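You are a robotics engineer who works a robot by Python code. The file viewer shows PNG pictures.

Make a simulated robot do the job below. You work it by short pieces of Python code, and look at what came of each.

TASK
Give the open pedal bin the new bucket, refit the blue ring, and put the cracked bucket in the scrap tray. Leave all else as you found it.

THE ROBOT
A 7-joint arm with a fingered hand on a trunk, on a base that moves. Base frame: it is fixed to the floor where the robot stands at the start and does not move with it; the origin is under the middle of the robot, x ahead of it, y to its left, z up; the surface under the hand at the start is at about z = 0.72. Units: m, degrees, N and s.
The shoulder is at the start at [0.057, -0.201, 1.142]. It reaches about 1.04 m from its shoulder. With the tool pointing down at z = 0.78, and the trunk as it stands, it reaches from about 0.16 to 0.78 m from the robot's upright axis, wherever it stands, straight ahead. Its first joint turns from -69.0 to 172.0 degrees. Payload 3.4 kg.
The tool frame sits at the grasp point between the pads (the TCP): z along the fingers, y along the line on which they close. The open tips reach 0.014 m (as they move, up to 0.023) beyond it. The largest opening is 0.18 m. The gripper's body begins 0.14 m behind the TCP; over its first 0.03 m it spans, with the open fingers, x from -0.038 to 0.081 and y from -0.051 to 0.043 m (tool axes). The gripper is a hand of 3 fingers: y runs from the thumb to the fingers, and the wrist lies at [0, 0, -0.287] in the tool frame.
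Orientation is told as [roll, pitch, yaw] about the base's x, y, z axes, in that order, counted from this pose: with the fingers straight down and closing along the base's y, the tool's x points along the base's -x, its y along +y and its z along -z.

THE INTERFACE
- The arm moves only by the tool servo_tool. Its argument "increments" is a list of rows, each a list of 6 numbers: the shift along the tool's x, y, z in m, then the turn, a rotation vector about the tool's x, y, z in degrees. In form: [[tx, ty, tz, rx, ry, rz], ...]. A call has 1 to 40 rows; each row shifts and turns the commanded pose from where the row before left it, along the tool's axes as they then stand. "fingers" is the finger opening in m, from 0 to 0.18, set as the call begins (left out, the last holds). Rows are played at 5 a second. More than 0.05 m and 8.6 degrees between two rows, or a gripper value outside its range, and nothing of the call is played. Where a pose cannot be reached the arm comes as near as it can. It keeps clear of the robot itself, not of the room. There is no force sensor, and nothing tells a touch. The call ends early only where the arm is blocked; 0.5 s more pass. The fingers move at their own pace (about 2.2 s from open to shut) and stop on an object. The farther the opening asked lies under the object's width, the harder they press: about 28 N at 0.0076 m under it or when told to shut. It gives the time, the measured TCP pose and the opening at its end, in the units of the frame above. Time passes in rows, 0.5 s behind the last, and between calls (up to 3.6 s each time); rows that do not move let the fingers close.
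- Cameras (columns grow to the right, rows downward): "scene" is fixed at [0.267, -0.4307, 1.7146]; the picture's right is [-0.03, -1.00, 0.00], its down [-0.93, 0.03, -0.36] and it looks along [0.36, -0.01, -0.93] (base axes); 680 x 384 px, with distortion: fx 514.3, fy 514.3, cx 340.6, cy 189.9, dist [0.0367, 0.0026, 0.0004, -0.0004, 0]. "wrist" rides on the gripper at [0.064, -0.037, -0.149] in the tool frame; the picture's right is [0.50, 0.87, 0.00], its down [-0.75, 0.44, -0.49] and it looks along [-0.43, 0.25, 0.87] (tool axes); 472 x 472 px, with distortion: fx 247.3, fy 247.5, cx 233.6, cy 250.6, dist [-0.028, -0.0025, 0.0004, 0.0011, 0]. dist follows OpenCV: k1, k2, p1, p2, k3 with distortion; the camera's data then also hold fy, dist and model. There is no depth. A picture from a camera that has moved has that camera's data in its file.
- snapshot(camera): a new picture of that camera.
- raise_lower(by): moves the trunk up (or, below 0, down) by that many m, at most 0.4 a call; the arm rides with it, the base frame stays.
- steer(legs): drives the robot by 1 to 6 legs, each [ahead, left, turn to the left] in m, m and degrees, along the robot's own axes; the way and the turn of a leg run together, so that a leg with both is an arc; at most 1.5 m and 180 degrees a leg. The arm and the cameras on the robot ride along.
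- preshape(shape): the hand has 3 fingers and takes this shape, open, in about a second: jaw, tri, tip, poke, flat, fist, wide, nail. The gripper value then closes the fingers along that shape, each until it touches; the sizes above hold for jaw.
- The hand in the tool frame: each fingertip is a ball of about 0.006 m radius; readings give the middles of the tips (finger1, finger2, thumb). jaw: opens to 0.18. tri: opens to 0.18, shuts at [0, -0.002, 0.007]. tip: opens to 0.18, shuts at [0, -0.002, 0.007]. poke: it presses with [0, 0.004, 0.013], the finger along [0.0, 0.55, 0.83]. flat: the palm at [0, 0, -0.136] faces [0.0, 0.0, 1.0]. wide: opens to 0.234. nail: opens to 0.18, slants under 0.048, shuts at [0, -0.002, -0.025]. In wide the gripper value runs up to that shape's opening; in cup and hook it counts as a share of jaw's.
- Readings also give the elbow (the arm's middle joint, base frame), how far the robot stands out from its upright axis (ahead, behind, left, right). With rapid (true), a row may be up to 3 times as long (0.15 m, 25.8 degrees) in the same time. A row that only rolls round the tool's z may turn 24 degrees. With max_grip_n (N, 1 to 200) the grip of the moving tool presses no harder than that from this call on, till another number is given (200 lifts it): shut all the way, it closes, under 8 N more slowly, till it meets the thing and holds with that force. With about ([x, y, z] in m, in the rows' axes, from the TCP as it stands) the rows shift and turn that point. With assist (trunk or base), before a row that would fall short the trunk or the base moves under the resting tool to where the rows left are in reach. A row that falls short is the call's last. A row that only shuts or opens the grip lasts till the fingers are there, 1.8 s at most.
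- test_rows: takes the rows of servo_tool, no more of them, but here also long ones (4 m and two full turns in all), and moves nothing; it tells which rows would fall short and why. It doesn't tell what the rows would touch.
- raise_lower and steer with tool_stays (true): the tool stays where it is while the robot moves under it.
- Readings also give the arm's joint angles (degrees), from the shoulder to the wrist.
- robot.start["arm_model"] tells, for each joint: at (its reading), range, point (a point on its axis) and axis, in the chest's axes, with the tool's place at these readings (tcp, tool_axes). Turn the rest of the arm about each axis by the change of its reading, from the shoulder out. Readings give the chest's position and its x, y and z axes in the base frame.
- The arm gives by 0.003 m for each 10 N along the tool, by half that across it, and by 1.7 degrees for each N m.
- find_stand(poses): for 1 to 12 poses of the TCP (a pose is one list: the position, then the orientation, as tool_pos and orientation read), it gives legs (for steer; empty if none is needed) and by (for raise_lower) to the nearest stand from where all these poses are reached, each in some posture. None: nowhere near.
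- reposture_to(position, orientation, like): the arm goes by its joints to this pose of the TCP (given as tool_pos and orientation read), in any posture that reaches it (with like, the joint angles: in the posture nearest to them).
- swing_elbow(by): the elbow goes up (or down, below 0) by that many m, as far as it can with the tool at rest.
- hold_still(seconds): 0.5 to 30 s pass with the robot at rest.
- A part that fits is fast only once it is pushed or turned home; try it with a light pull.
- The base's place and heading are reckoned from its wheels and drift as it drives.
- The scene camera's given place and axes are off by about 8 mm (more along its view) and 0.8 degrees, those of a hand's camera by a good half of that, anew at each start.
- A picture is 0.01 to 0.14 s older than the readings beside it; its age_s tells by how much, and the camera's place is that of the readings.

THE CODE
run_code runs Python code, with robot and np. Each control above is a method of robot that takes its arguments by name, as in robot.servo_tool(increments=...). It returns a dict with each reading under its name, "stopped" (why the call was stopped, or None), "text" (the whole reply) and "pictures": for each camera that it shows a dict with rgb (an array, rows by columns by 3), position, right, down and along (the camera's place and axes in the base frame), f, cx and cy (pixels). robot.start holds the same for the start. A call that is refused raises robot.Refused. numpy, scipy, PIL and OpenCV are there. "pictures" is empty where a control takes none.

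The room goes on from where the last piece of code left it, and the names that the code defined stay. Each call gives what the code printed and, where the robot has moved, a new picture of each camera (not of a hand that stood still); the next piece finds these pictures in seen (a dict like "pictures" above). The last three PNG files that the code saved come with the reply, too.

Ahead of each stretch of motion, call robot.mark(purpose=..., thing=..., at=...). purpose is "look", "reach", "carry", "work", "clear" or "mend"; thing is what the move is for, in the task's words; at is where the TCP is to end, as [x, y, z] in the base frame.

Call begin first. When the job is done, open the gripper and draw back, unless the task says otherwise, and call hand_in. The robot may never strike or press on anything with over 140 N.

Request:
begin()

```text
The code runs in /workdir/runs/start0.
t: 0.0
tool_pos: [0.3966, -0.2006, 0.9496]
orientation: [0.0, 0.0, 0.1]
width: 0.1797
shape: jaw
fingertips: [[0.0832, 0.0485, 0.0067], [-0.0836, 0.048, 0.0064], [0.0004, -0.0962, 0.0072]]
joint angles: [78.8, 54.9, -51.2, 123.4, -86.1, 115.5, 155.7]
elbow: [0.2935, -0.501, 1.0844]
trunk travel left (down, up): [-0.25, 0.292]
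robot x, y, heading: [-0.0017, 0.0018, -0.1]
stands out: [0.509, 0.256, 0.238, 0.589]
chest position: [0.0405, -0.0048, 1.1439]
chest axes: [[0.9919, 0.0006, -0.1267], [0.0, 1.0, 0.0046], [0.1267, -0.0046, 0.9919]]
at 0 s; pictures: scene, wrist
```

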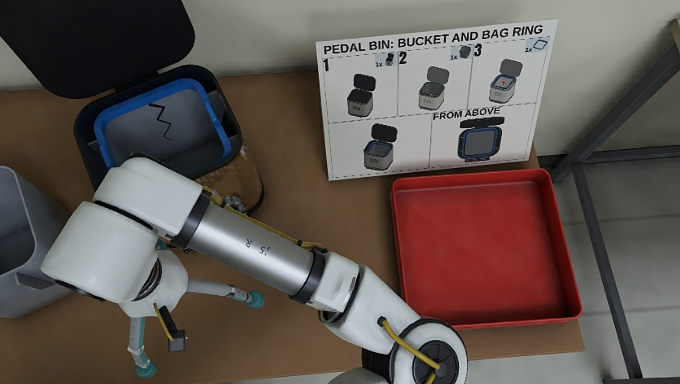

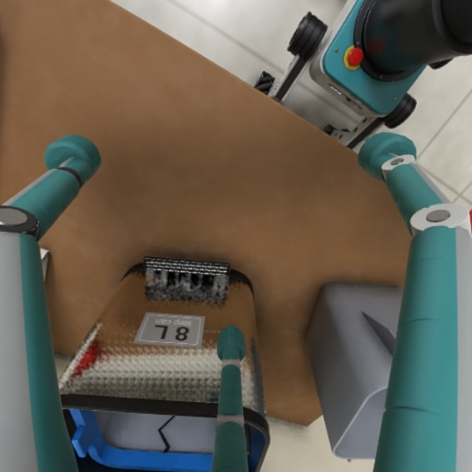

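```python
from PIL import Image
import cv2, json
print(robot.start.keys())
for k,v in robot.start.items():
    if k!='pictures': print(k, v)
for c,p in robot.start['pictures'].items():
    print(c,{k:v for k,v in p.items() if k!='rgb'})
S=robot.start['pictures']['scene']['rgb']; W=robot.start['pictures']['wrist']['rgb']
def crop(img,x0,y0,x1,y1,s,name):
    im=Image.fromarray(img[y0:y1,x0:x1]).resize((int((x1-x0)*s),int((y1-y0)*s)),Image.LANCZOS); im.save(name)
crop(S,305,10,570,190,5,'sign.png')
crop(S,0,30,290,330,4,'bin.png')
crop(W,0,0,472,472,2.5,'w.png')
```

```text
dict_keys(['stopped', 'text', 't', 'tool_pos', 'orientation', 'width', 'shape', 'fingertips', 'joint angles', 'elbow', 'trunk travel left (down, up)', 'robot x, y, heading', 'stands out', 'chest position', 'chest axes', 'pictures', 'arm_model'])
stopped None
text t: 0.0
tool_pos: [0.3966, -0.2006, 0.9496]
orientation: [0.0, 0.0, 0.1]
width: 0.1797
shape: jaw
fingertips: [[0.0832, 0.0485, 0.0067], [-0.0836, 0.048, 0.0064], [0.0004, -0.0962, 0.0072]]
joint angles: [78.8, 54.9, -51.2, 123.4, -86.1, 115.5, 155.7]
elbow: [0.2935, -0.501, 1.0844]
trunk travel left (down, up): [-0.25, 0.292]
robot x, y, heading: [-0.0017, 0.0018, -0.1]
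stands out: [0.509, 0.256, 0.238, 0.589]
chest position: [0.0405, -0.0048, 1.1439]
chest axes: [[0.9919, 0.0006, -0.1267], [0.0, 1.0, 0.0046], [0.1267, -0.0046, 0.9919]]
t 0.0
tool_pos [0.3966, -0.2006, 0.9496]
orientation [0.0, 0.0, 0.1]
width 0.1797
shape jaw
fingertips [[0.0832, 0.0485, 0.0067], [-0.0836, 0.048, 0.0064], [0.0004, -0.0962, 0.0072]]
joint angles [78.8, 54.9, -51.2, 123.4, -86.1, 115.5, 155.7]
elbow [0.2935, -0.501, 1.0844]
trunk travel left (down, up) [-0.25, 0.292]
robot x, y, heading [-0.0017, 0.0018, -0.1]
stands out [0.509, 0.256, 0.238, 0.589]
chest position [0.0405, -0.0048, 1.1439]
chest axes [[0.9919, 0.0006, -0.1267], [0.0, 1.0, 0.0046], [0.1267, -0.0046, 0.9919]]
arm_model {'at': [78.78, 54.93, -51.23, 123.4, -86.05, 115.51, 155.72], 'range': [[-66.0, 170.0], [-23.0, 147.0], [-147.0, 147.0], [2.0, 144.0], [-164.0, 164.0], [-115.0, 115.0], [-172.0, 172.0]], 'point': [[0.0162, -0.1208, 0.0008], [0.0162, -0.1957, 0.0012], [0.0812, -0.2903, -0.0111], [0.257, -0.4965, -0.024], [0.3208, -0.4166, 0.035], [0.3365, -0.1897, 0.14], [0.3436, -0.1902, 0.0855]], 'axis': [[-0.0006, -1.0, 0.0046], [-0.1915, -0.0044, -0.9815], [0.5634, -0.8193, -0.1063], [-0.354, -0.3556, 0.865], [0.3131, 0.8264, 0.4679], [-0.9035, 0.411, -0.1212], [0.1292, -0.0085, -0.9916]], 'slides': [False, False, False, False, False, False, False], 'tcp': [0.3736, -0.1922, -0.1448], 'tool_axes': [[-0.9916, -0.0003, -0.1292], [0.0009, 1.0, -0.0085], [0.1292, -0.0085, -0.9916]]}
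scene {'position': array([ 0.267 , -0.4307,  1.7146]), 'right': array([-0.0277, -0.9996,  0.    ]), 'down': array([-0.9309,  0.0258, -0.3642]), 'along': array([ 0.3641, -0.0101, -0.9313]), 'f': 514.3, 'cx': 340.6, 'cy': 189.9, 'fy': 514.3, 'dist': array([ 0.0367,  0.0026,  0.0004, -0.0004,  0.    ]), 'model': 'radial', 'age_s': 0.128}
wrist {'position': array([ 0.3323, -0.238 ,  1.0982]), 'right': array([-0.4997,  0.8662,  0.0014]), 'down': array([0.7535, 0.434 , 0.4939]), 'along': array([ 0.4272,  0.2479, -0.8695]), 'f': 247.3, 'cx': 233.6, 'cy': 250.6, 'fy': 247.5, 'dist': array([-0.028 , -0.0025,  0.0004,  0.0011,  0.    ]), 'model': 'radial', 'age_s': 0.117}
at 0 s; pictures: sign.png, bin.png, w.png
```

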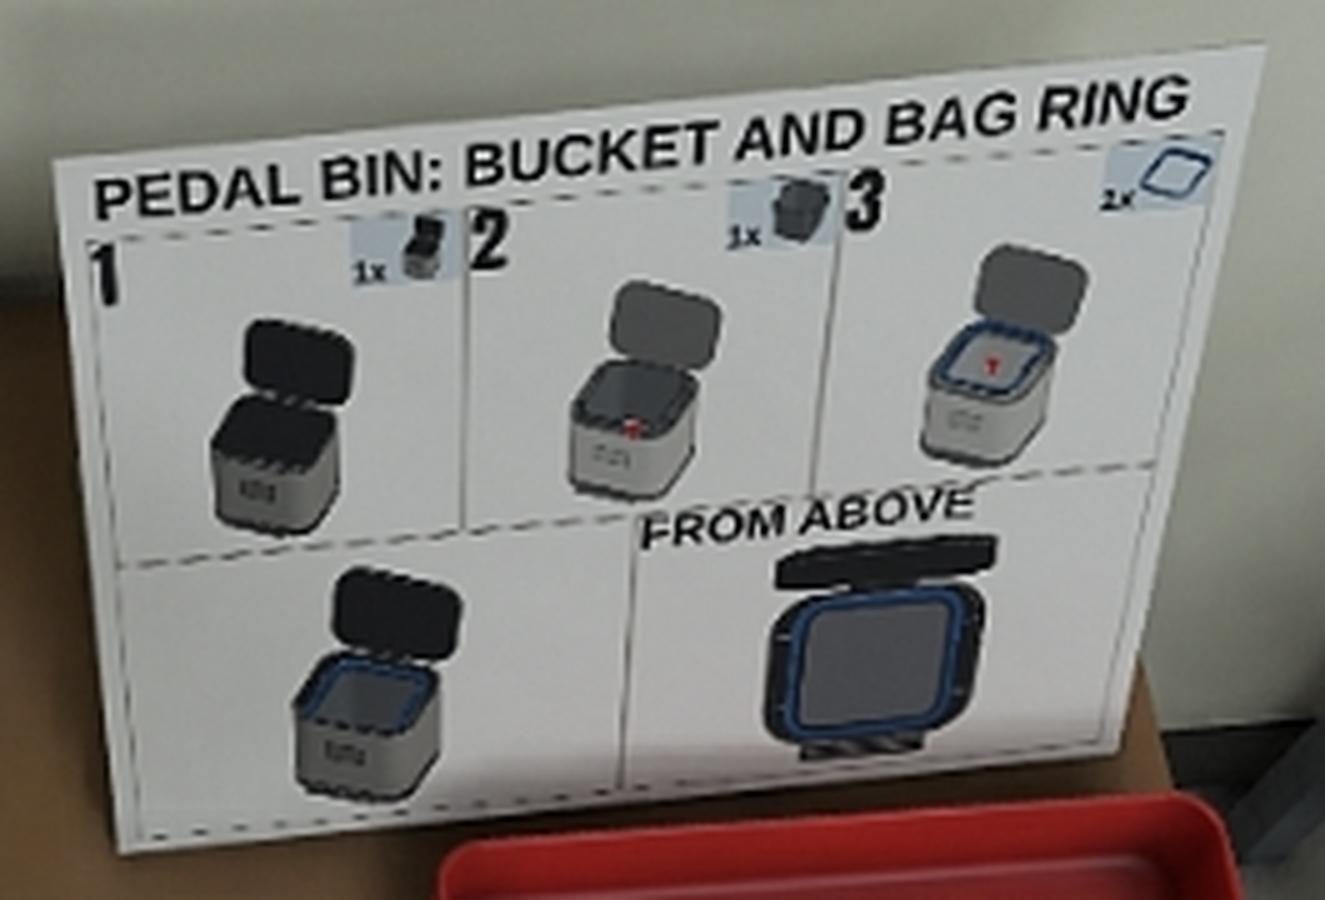

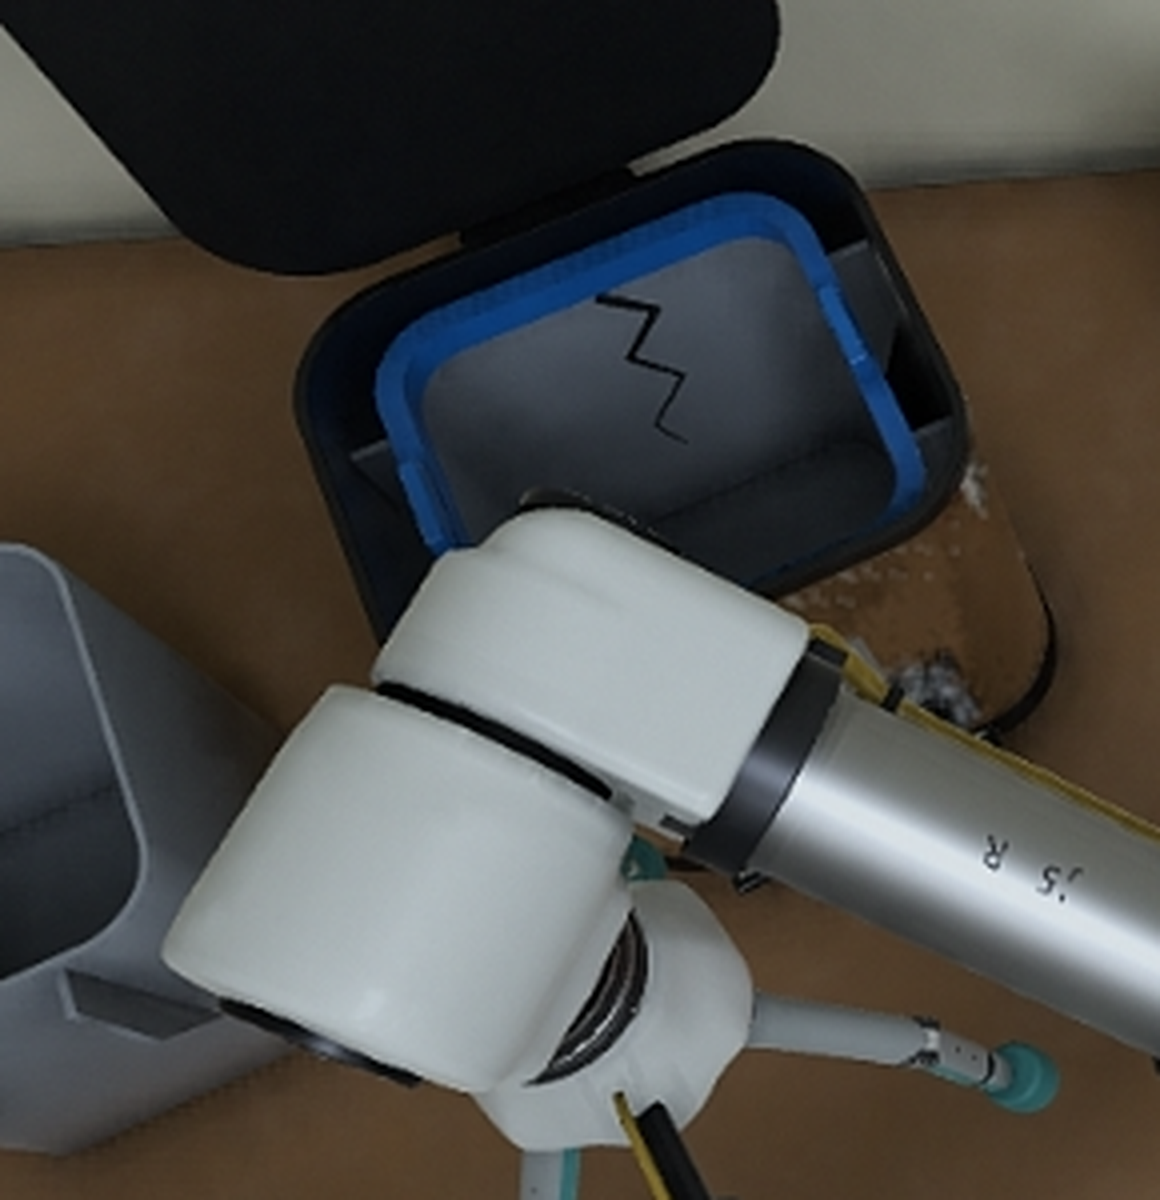

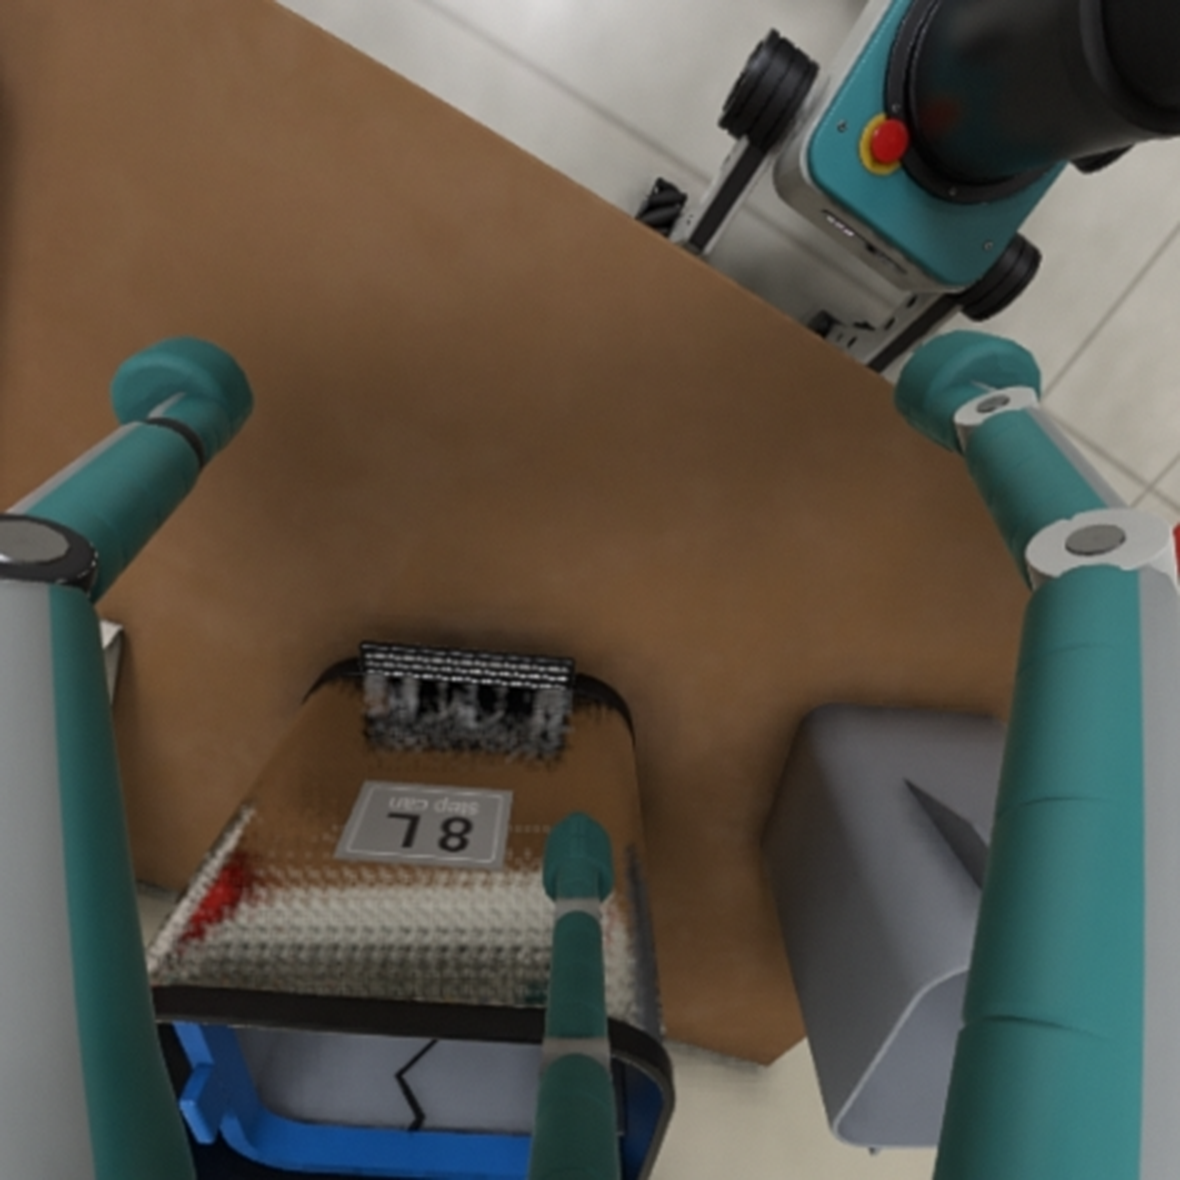

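```python
from scipy.spatial.transform import Rotation as Rot
from scipy.optimize import least_squares
np.set_printoptions(precision=4,suppress=True)
def Kd(p):
    return np.array([[p['f'],0,p['cx']],[0,p.get('fy',p['f']),p['cy']],[0,0,1.]]),np.array(p['dist'],float)
def Rc(p): return np.array([p['right'],p['down'],p['along']]).T
def ray(p,uv):
    K,d=Kd(p)
    n=cv2.undistortPoints(np.array([[uv]],float),K,d)[0,0]
    v=Rc(p)@np.array([n[0],n[1],1.]); return np.array(p['position']),v/np.linalg.norm(v)
def onz(p,uv,z):
    o,v=ray(p,uv); return o+v*(z-o[2])/v[2]
def proj(p,X):
    X=np.atleast_2d(np.array(X,float)); K,d=Kd(p)
    Xc=(X-np.array(p['position']))@Rc(p)
    uv,_=cv2.projectPoints(Xc,np.zeros(3),np.zeros(3),K,d); return uv[:,0]
def tri(obs):
    A=np.zeros((3,3));b=np.zeros(3)
    rs=[ray(p,uv) for p,uv in obs]
    for o,v in rs:
        M=np.eye(3)-np.outer(v,v);A+=M;b+=M@o
    X=np.linalg.solve(A,b)
    return X,[float(np.linalg.norm(np.cross(X-o,v))) for o,v in rs]
P0s=robot.start['pictures']['scene'];P0w=robot.start['pictures']['wrist']
def view(p,x0,y0,x1,y1,s,name,gamma=1.0,pts=None,lines=None,grid=True):
    img=p['rgb'] if isinstance(p,dict) else p
    a=img[y0:y1,x0:x1].astype(np.float32)/255
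    a=(np.clip(a,0,1)**gamma*255).astype(np.uint8)
    a=cv2.resize(a,None,fx=s,fy=s,interpolation=cv2.INTER_CUBIC)
    T=lambda u:(int(round((u[0]-x0+.5)*s-.5)),int(round((u[1]-y0+.5)*s-.5)))
    if grid:
        st=10 if s>=5 else 20
        for x in range((x0//st+1)*st,x1,st):
            X=T((x,0))[0]; cv2.line(a,(X,0),(X,8),(255,255,0),1); cv2.putText(a,str(x),(X-12,20),0,0.38,(255,255,0),1)
        for y in range((y0//st+1)*st,y1,st):
            Y=T((0,y))[1]; cv2.line(a,(0,Y),(8,Y),(255,255,0),1); cv2.putText(a,str(y),(10,Y+4),0,0.38,(255,255,0),1)
    if pts is not None:
        for u in pts: cv2.circle(a,T(u),3,(255,0,0),-1)
    if lines is not None:
        for L,col in lines:
            cv2.polylines(a,[np.array([T(u) for u in L],np.int32)],False,col,1,cv2.LINE_AA)
    Image.fromarray(a).save(name)
view(P0s,60,50,280,230,6,'a.png',0.6)
view(P0w,40,240,300,472,5,'b.png',0.7)
view(P0s,440,105,520,175,14,'c.png',0.7)
for nm,uv in dict(trayNR=(581,318),trayFR=(548,168),trayFL=(392,180),tableNR=(584,350),tableN=(250,381),tableF=(280,71),tableFL=(0,91),signL=(329,180),signR=(528,160)).items():
    print(nm,onz(P0s,uv,0.72),onz(P0s,uv,0.77))
```

```text
trayNR [ 0.3857 -0.885   0.72  ] [ 0.3797 -0.8622  0.77  ]
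trayFR [ 0.6932 -0.8782  0.72  ] [ 0.6718 -0.8557  0.77  ]
trayFL [ 0.6751 -0.5496  0.72  ] [ 0.6546 -0.5436  0.77  ]
tableNR [ 0.3288 -0.8787  0.72  ] [ 0.3257 -0.8562  0.77  ]
tableN [ 0.2907 -0.268   0.72  ] [ 0.2895 -0.2762  0.77  ]
tableF [ 0.9503 -0.3116  0.72  ] [ 0.9159 -0.3176  0.77  ]
tableFL [0.9107 0.3019 0.72  ] [0.8784 0.2651 0.77  ]
signL [ 0.6788 -0.4178  0.72  ] [ 0.6581 -0.4185  0.77  ]
signR [ 0.7128 -0.8396  0.72  ] [ 0.6904 -0.819   0.77  ]
at 0 s; pictures: a.png, b.png, c.png
```

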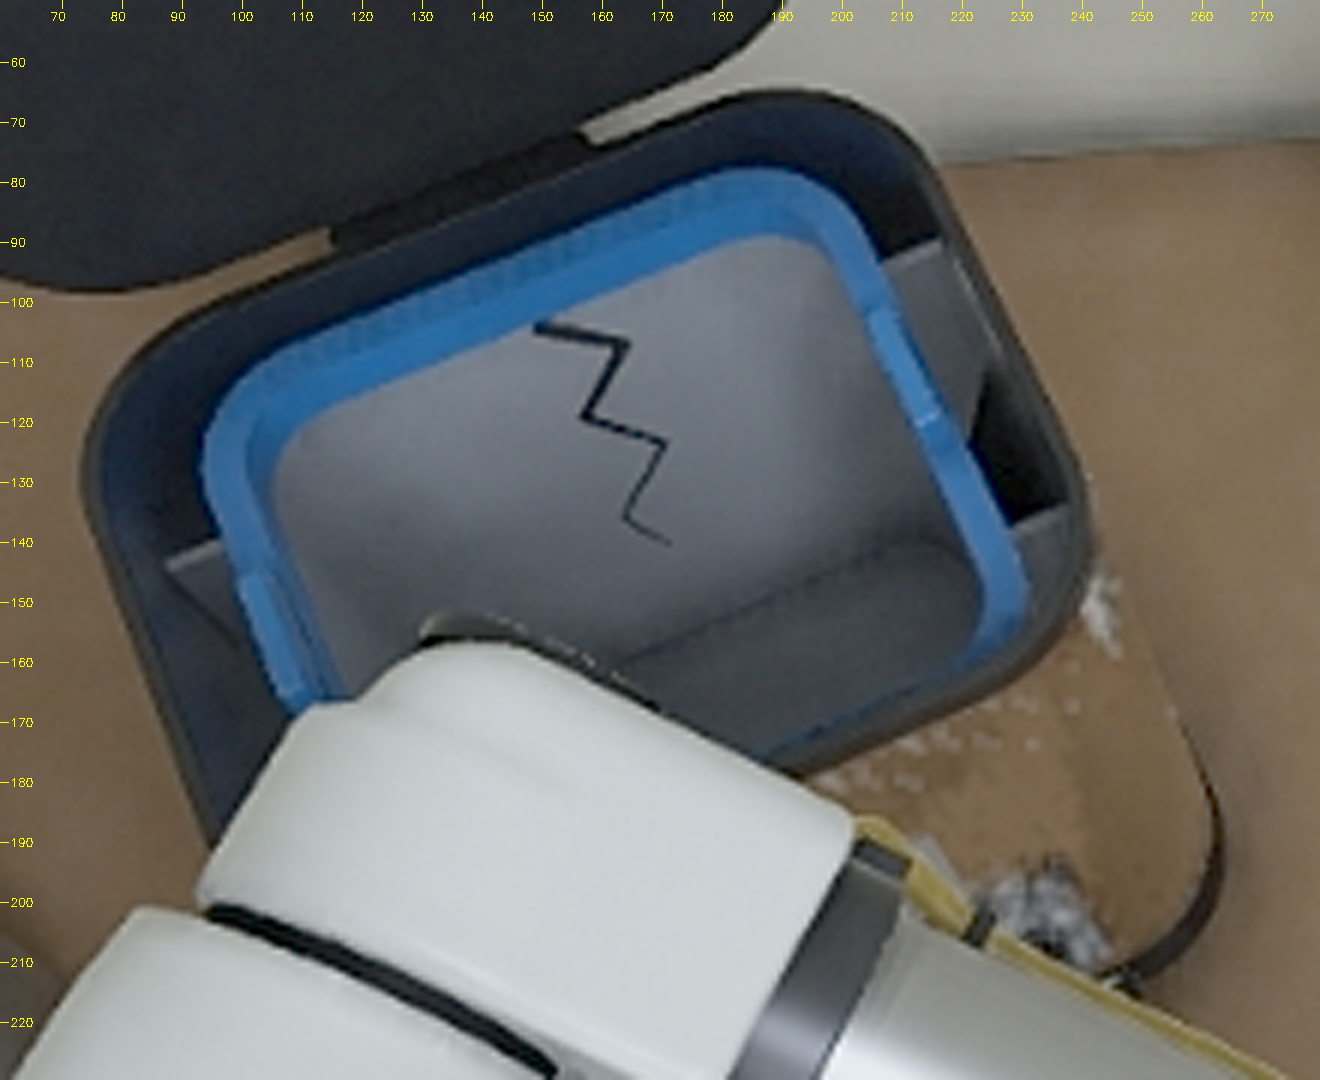

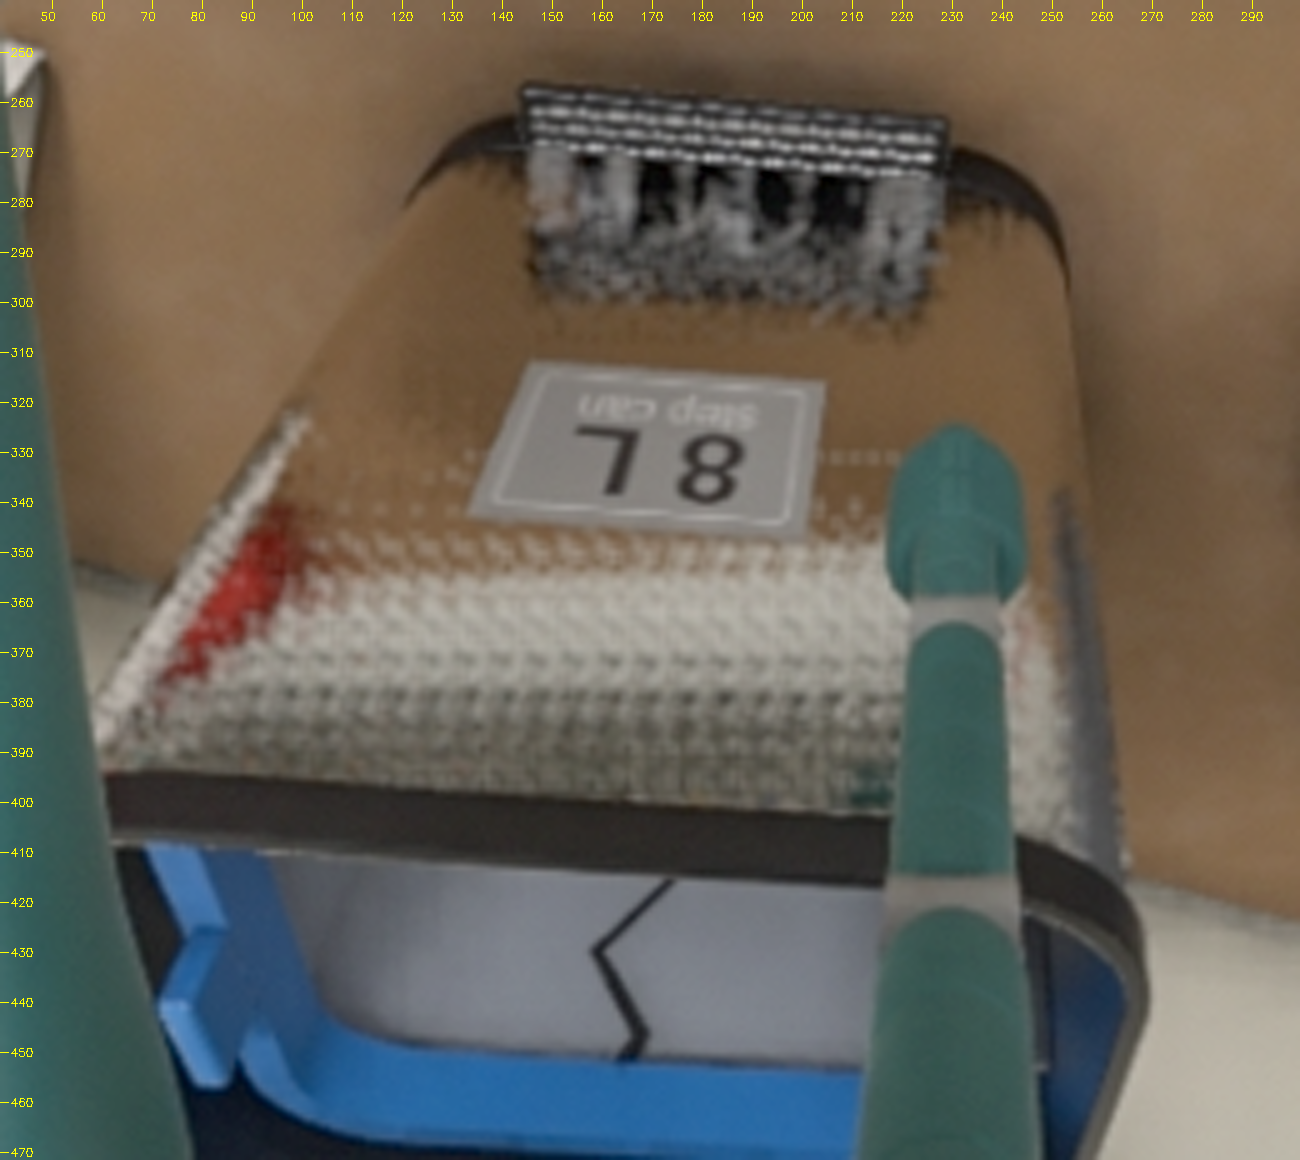

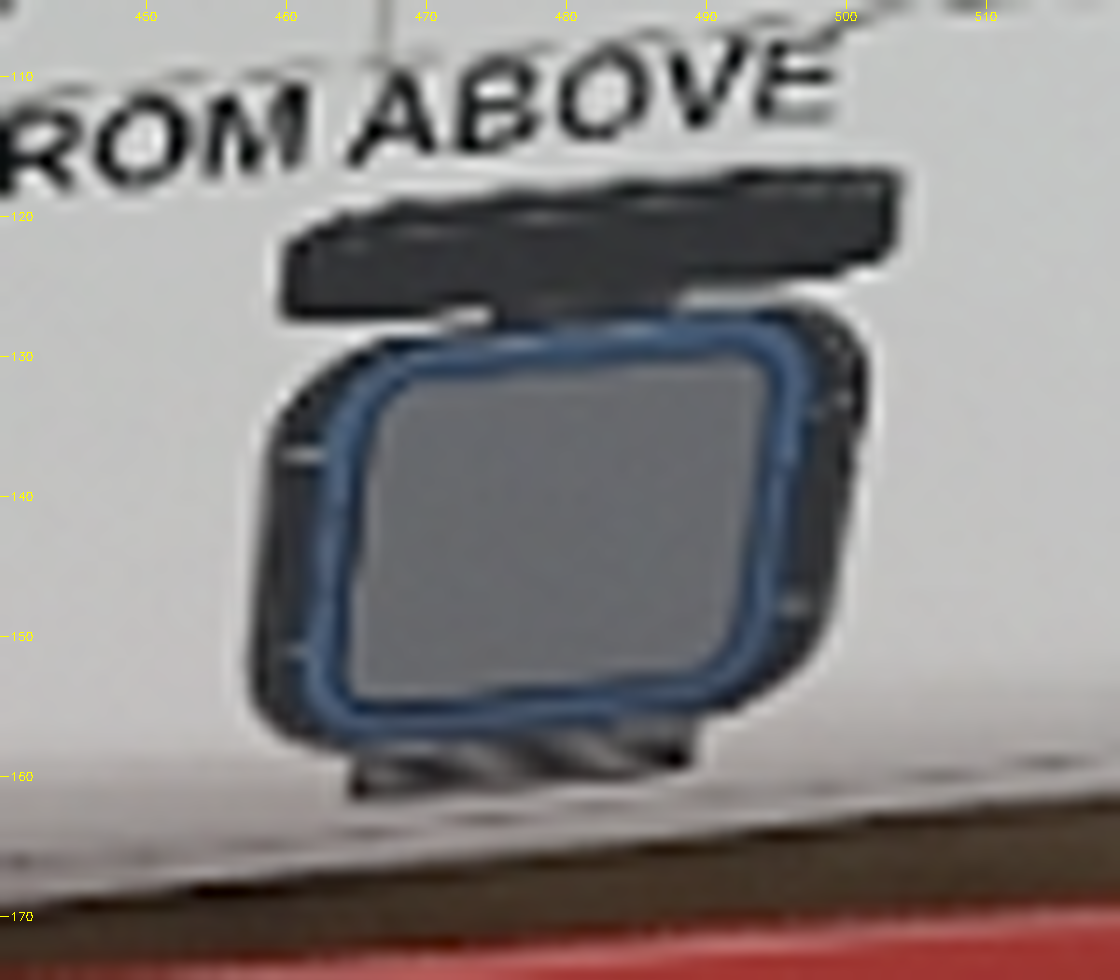

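```python
for nm,a,b in [('crack1',(149,104),(168.5,446.5)),('crack2',(164,107),(159,429.5)),('tabnear',(214.3,119.5),(74.5,440)),('tabfar',(206,101.5),(82.5,456.5)),('tabbase',(217,124),(81,425)),('pedalR',(247,217),(144,256.5)),('finL',(88,144),(248,453))]:
    print(nm,tri([(P0s,a),(P0w,b)]))
view(P0s,0,150,140,330,6,'a.png',0.7)
view(P0w,290,260,420,472,6,'b.png',0.7)
for nm,uv in dict(pedR=(144,256.5),pedL=(229,263.5),bk1=(325,283),bk2=(398,287),bk3=(306,338)).items(): print(nm,onz(P0w,uv,0.72),onz(P0w,uv,0.735))
```

```text
crack1 (array([ 0.7412, -0.1112,  0.9339]), [0.0006363404641875365, 0.0006363404641874843])
crack2 (array([ 0.7471, -0.1293,  0.9132]), [0.0010400334285929022, 0.0010400334285929807])
tabnear (array([ 0.6862, -0.2353,  0.9728]), [0.0009174925535377137, 0.0009174925535377192])
tabfar (array([ 0.7195, -0.2195,  0.9743]), [0.0015339456677575536, 0.0015339456677575206])
tabbase (array([ 0.6864, -0.236 ,  0.9574]), [0.0011517132677743116, 0.001151713267774303])
pedalR (array([ 0.5898, -0.2583,  0.7495]), [0.0036945803774531484, 0.003694580377453045])
finL (array([ 0.6562, -0.0296,  0.9539]), [9.46133141257082e-05, 9.461331412566036e-05])
pedR [ 0.6087 -0.2632  0.72  ] [ 0.5977 -0.2622  0.735 ]
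pedL [ 0.5456 -0.124   0.72  ] [ 0.5371 -0.1285  0.735 ]
bk1 [0.4926 0.0564 0.72  ] [0.4863 0.0447 0.735 ]
bk2 [0.429  0.1877 0.72  ] [0.4251 0.1708 0.735 ]
bk3 [0.6308 0.1199 0.72  ] [0.619  0.1057 0.735 ]
at 0 s; pictures: a.png, b.png
```

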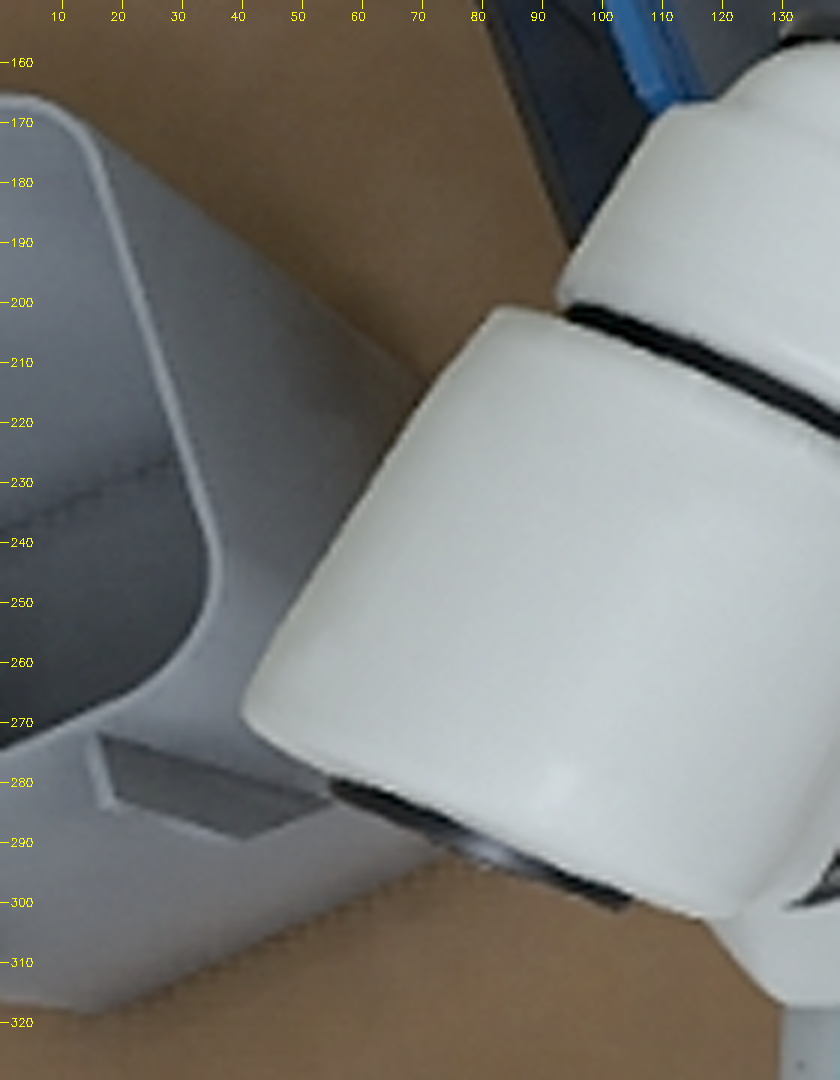

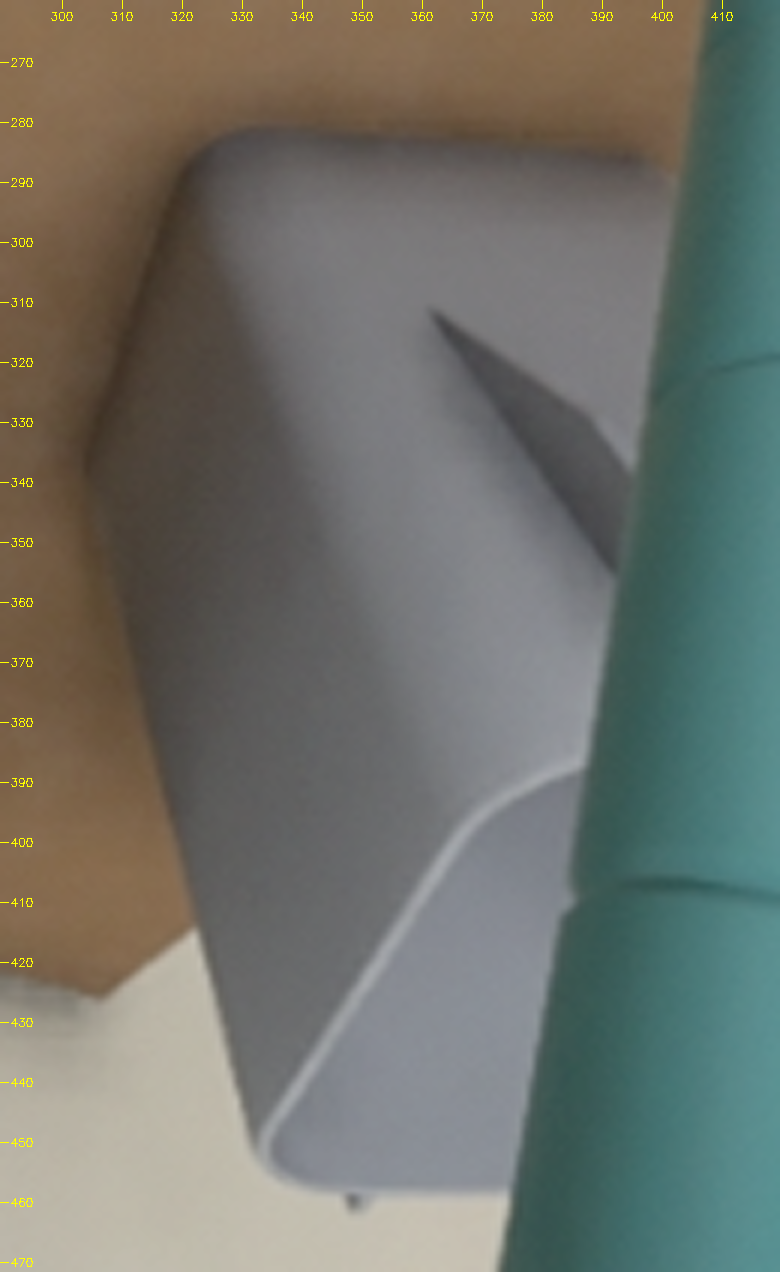

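```python
R0=np.diag([-1.,1.,-1.])
def Rtool(o): return Rot.from_euler('xyz',o,degrees=True).as_matrix()@R0
def ori(R): return Rot.from_matrix(R@R0.T).as_euler('xyz',degrees=True)
st=robot.start
def tips(st): return np.array(st['tool_pos'])+np.array(st['fingertips'])@Rtool(st['orientation']).T
T=tips(st);print(T)
print(proj(P0w,T),proj(P0s,T))
view(P0w,190,300,280,472,7,'a.png',0.7,pts=proj(P0w,T))
view(P0w,0,120,130,260,8,'b.png',0.7,pts=proj(P0w,T))
view(P0s,110,250,280,384,7,'c.png',0.7,pts=proj(P0s,T))
for nm,uv in dict(f1=(110,105),f2=(180,78.5),r1=(206,90),r2=(229.5,142),l1=(94,130),l2=(108,168),fi1=(113,110),fi2=(180,83.5),ri1=(201,93),ri2=(224,143),li1=(101,130),n1=(187,175),n2=(218,162)).items(): print(nm,onz(P0s,uv,0.957))
for nm,uv in dict(f1=(95,101),f2=(182,66),r1=(217,80),r2=(240,130),l1=(74,137),l2=(94,188),n1=(195,178),n2=(228,162)).items(): print('bin',nm,onz(P0s,uv,0.972))
```

```text
[[ 0.3133 -0.1522  0.9429]
 [ 0.4801 -0.1525  0.9432]
 [ 0.3964 -0.2968  0.9424]]
[[371.4648 161.8933]
 [233.6508 331.6529]
 [ 97.0237 161.4948]] [[142.2786 363.7564]
 [155.3703 248.4374]
 [247.8833 300.7157]]
f1 [ 0.7267 -0.057   0.957 ]
f2 [ 0.7763 -0.1688  0.957 ]
r1 [ 0.7523 -0.2147  0.957 ]
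r2 [ 0.6525 -0.2594  0.957 ]
l1 [ 0.68   -0.0373  0.957 ]
l2 [ 0.6111 -0.069   0.957 ]
fi1 [ 0.717  -0.0632  0.957 ]
fi2 [ 0.7663 -0.1697  0.957 ]
ri1 [ 0.7466 -0.2066  0.957 ]
ri2 [ 0.6509 -0.2505  0.957 ]
li1 [ 0.6798 -0.0486  0.957 ]
n1 [ 0.5955 -0.1949  0.957 ]
n2 [ 0.617  -0.2427  0.957 ]
bin f1 [ 0.7256 -0.0392  0.972 ]
bin f2 [ 0.7911 -0.1754  0.972 ]
bin r1 [ 0.7619 -0.2361  0.972 ]
bin r2 [ 0.6661 -0.2786  0.972 ]
bin l1 [ 0.6599 -0.0155  0.972 ]
bin l2 [ 0.5711 -0.0595  0.972 ]
bin n1 [ 0.5836 -0.2123  0.972 ]
bin n2 [ 0.6096 -0.2622  0.972 ]
at 0 s; pictures: a.png, b.png, c.png
```

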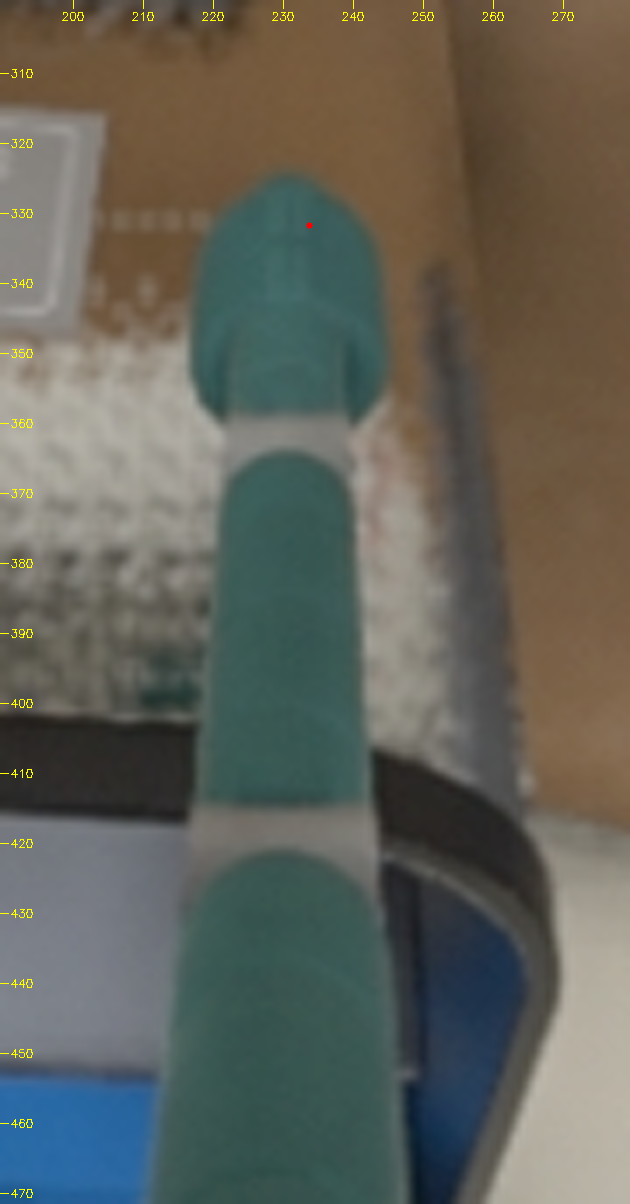

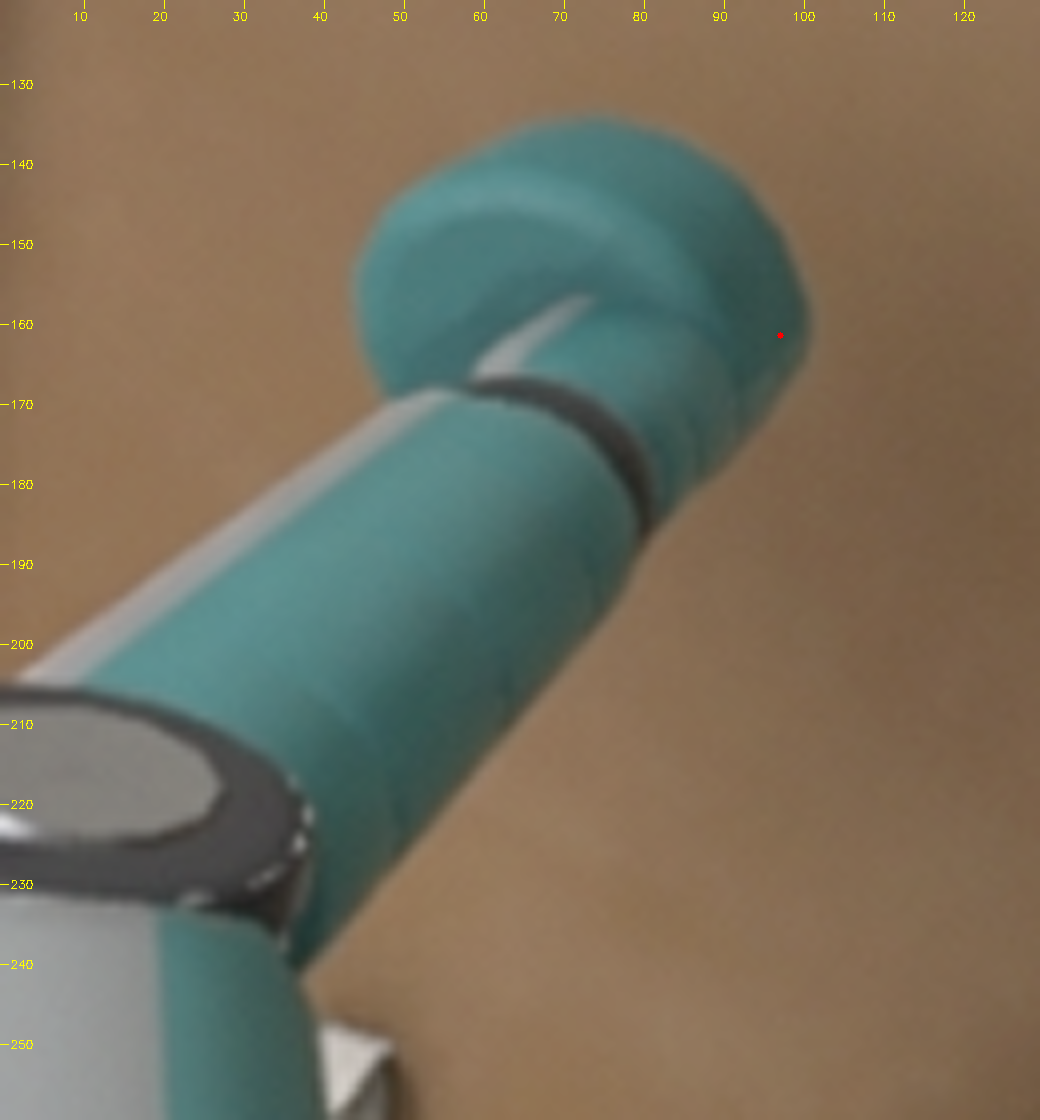

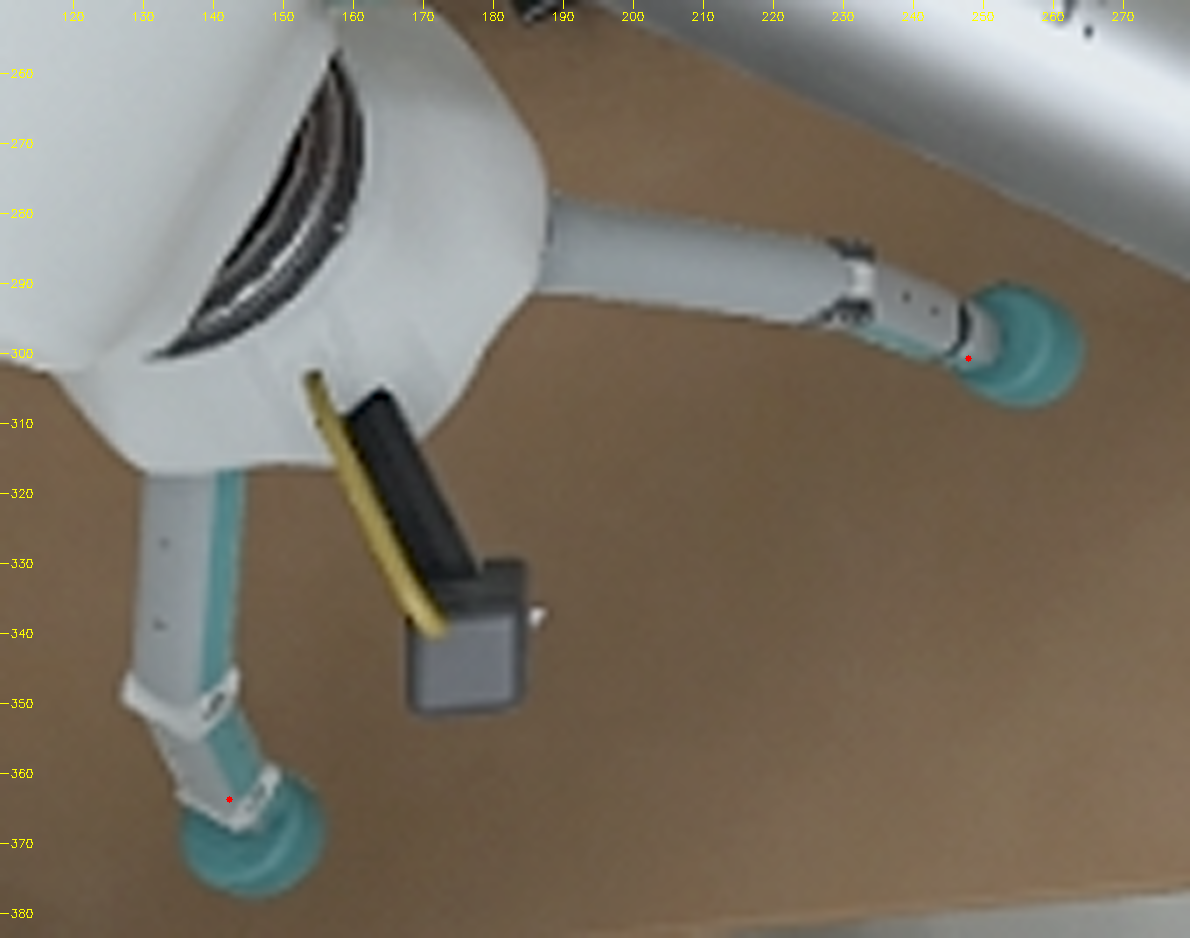

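```python
Rt=Rtool(st['orientation']);p=np.array(st['tool_pos'])
for a,b in [((255.3,299),(72.5,160)),((145.5,369),(387,158)),((231,290),(10,222)),((137,351),(440,222))]:
    X,e=tri([(P0s,a),(P0w,b)]);print(X,(X-p)@Rt,e)
view(P0w,340,120,472,260,8,'b.png',0.7,pts=proj(P0w,T))
# arm model
AM=st['arm_model']
def fk(q,chest_p,chest_ax):
    pts=[np.array(a,float) for a in AM['point']];ax=[np.array(a,float) for a in AM['axis']]
    tcp=np.array(AM['tcp']);Rm=np.array(AM['tool_axes']).T
    for i in range(7):
        r=Rot.from_rotvec(ax[i]/np.linalg.norm(ax[i])*np.radians(q[i]-AM['at'][i])).as_matrix()
        for j in range(i+1,7):
            pts[j]=pts[i]+r@(pts[j]-pts[i]);ax[j]=r@ax[j]
        tcp=pts[i]+r@(tcp-pts[i]);Rm=r@Rm
    C=np.array(chest_ax).T;c=np.array(chest_p)
    return c+C@tcp,C@Rm,[c+C@a for a in pts]
print(fk(st['joint angles'],st['chest position'],st['chest axes']))
for yaw in [-155,-65,25,115]:
    print(yaw, robot.find_stand(poses=[[0.67,-0.15,0.94,0,0,yaw],[0.67,-0.15,1.22,0,0,yaw]])['text'])
```

```text
[ 0.3989 -0.308   0.9483] [-0.0021 -0.1074  0.0013] [0.0013847717797494242, 0.0013847717797494516]
[ 0.308  -0.163   0.9666] [ 0.0886  0.0378 -0.017 ] [0.004027859839300909, 0.004027859839300875]
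[ 0.3978 -0.2877  1.0226] [-0.001  -0.0871 -0.073 ] [0.00011833571642396496, 0.00011833571642382735]
[ 0.3248 -0.1773  1.0371] [ 0.0718  0.0234 -0.0875] [0.001879112551234889, 0.0018791125512350436]
(array([ 0.3931, -0.1959,  0.9523]), array([[-0.9999, -0.0006,  0.0041],
       [-0.0007,  1.    , -0.0036],
       [-0.0041, -0.0037, -1.    ]]), [array([ 0.0567, -0.1256,  1.1421]), array([ 0.0567, -0.2005,  1.1421]), array([ 0.1197, -0.295 ,  1.1213]), array([ 0.2925, -0.5009,  1.0853]), array([ 0.3632, -0.4212,  1.1362]), array([ 0.3919, -0.1948,  1.2395]), array([ 0.3922, -0.1951,  1.1845])])
-155 legs: [[0.15, 0.0, 0.0]]
by: 0.0
-65 legs: [[0.15, 0.0, 0.0]]
by: 0.0
25 legs: [[0.15, 0.0, 0.0]]
by: 0.0
115 legs: [[0.15, 0.0, 0.0]]
by: 0.0
at 0 s; pictures: scene, wrist, b.png
```

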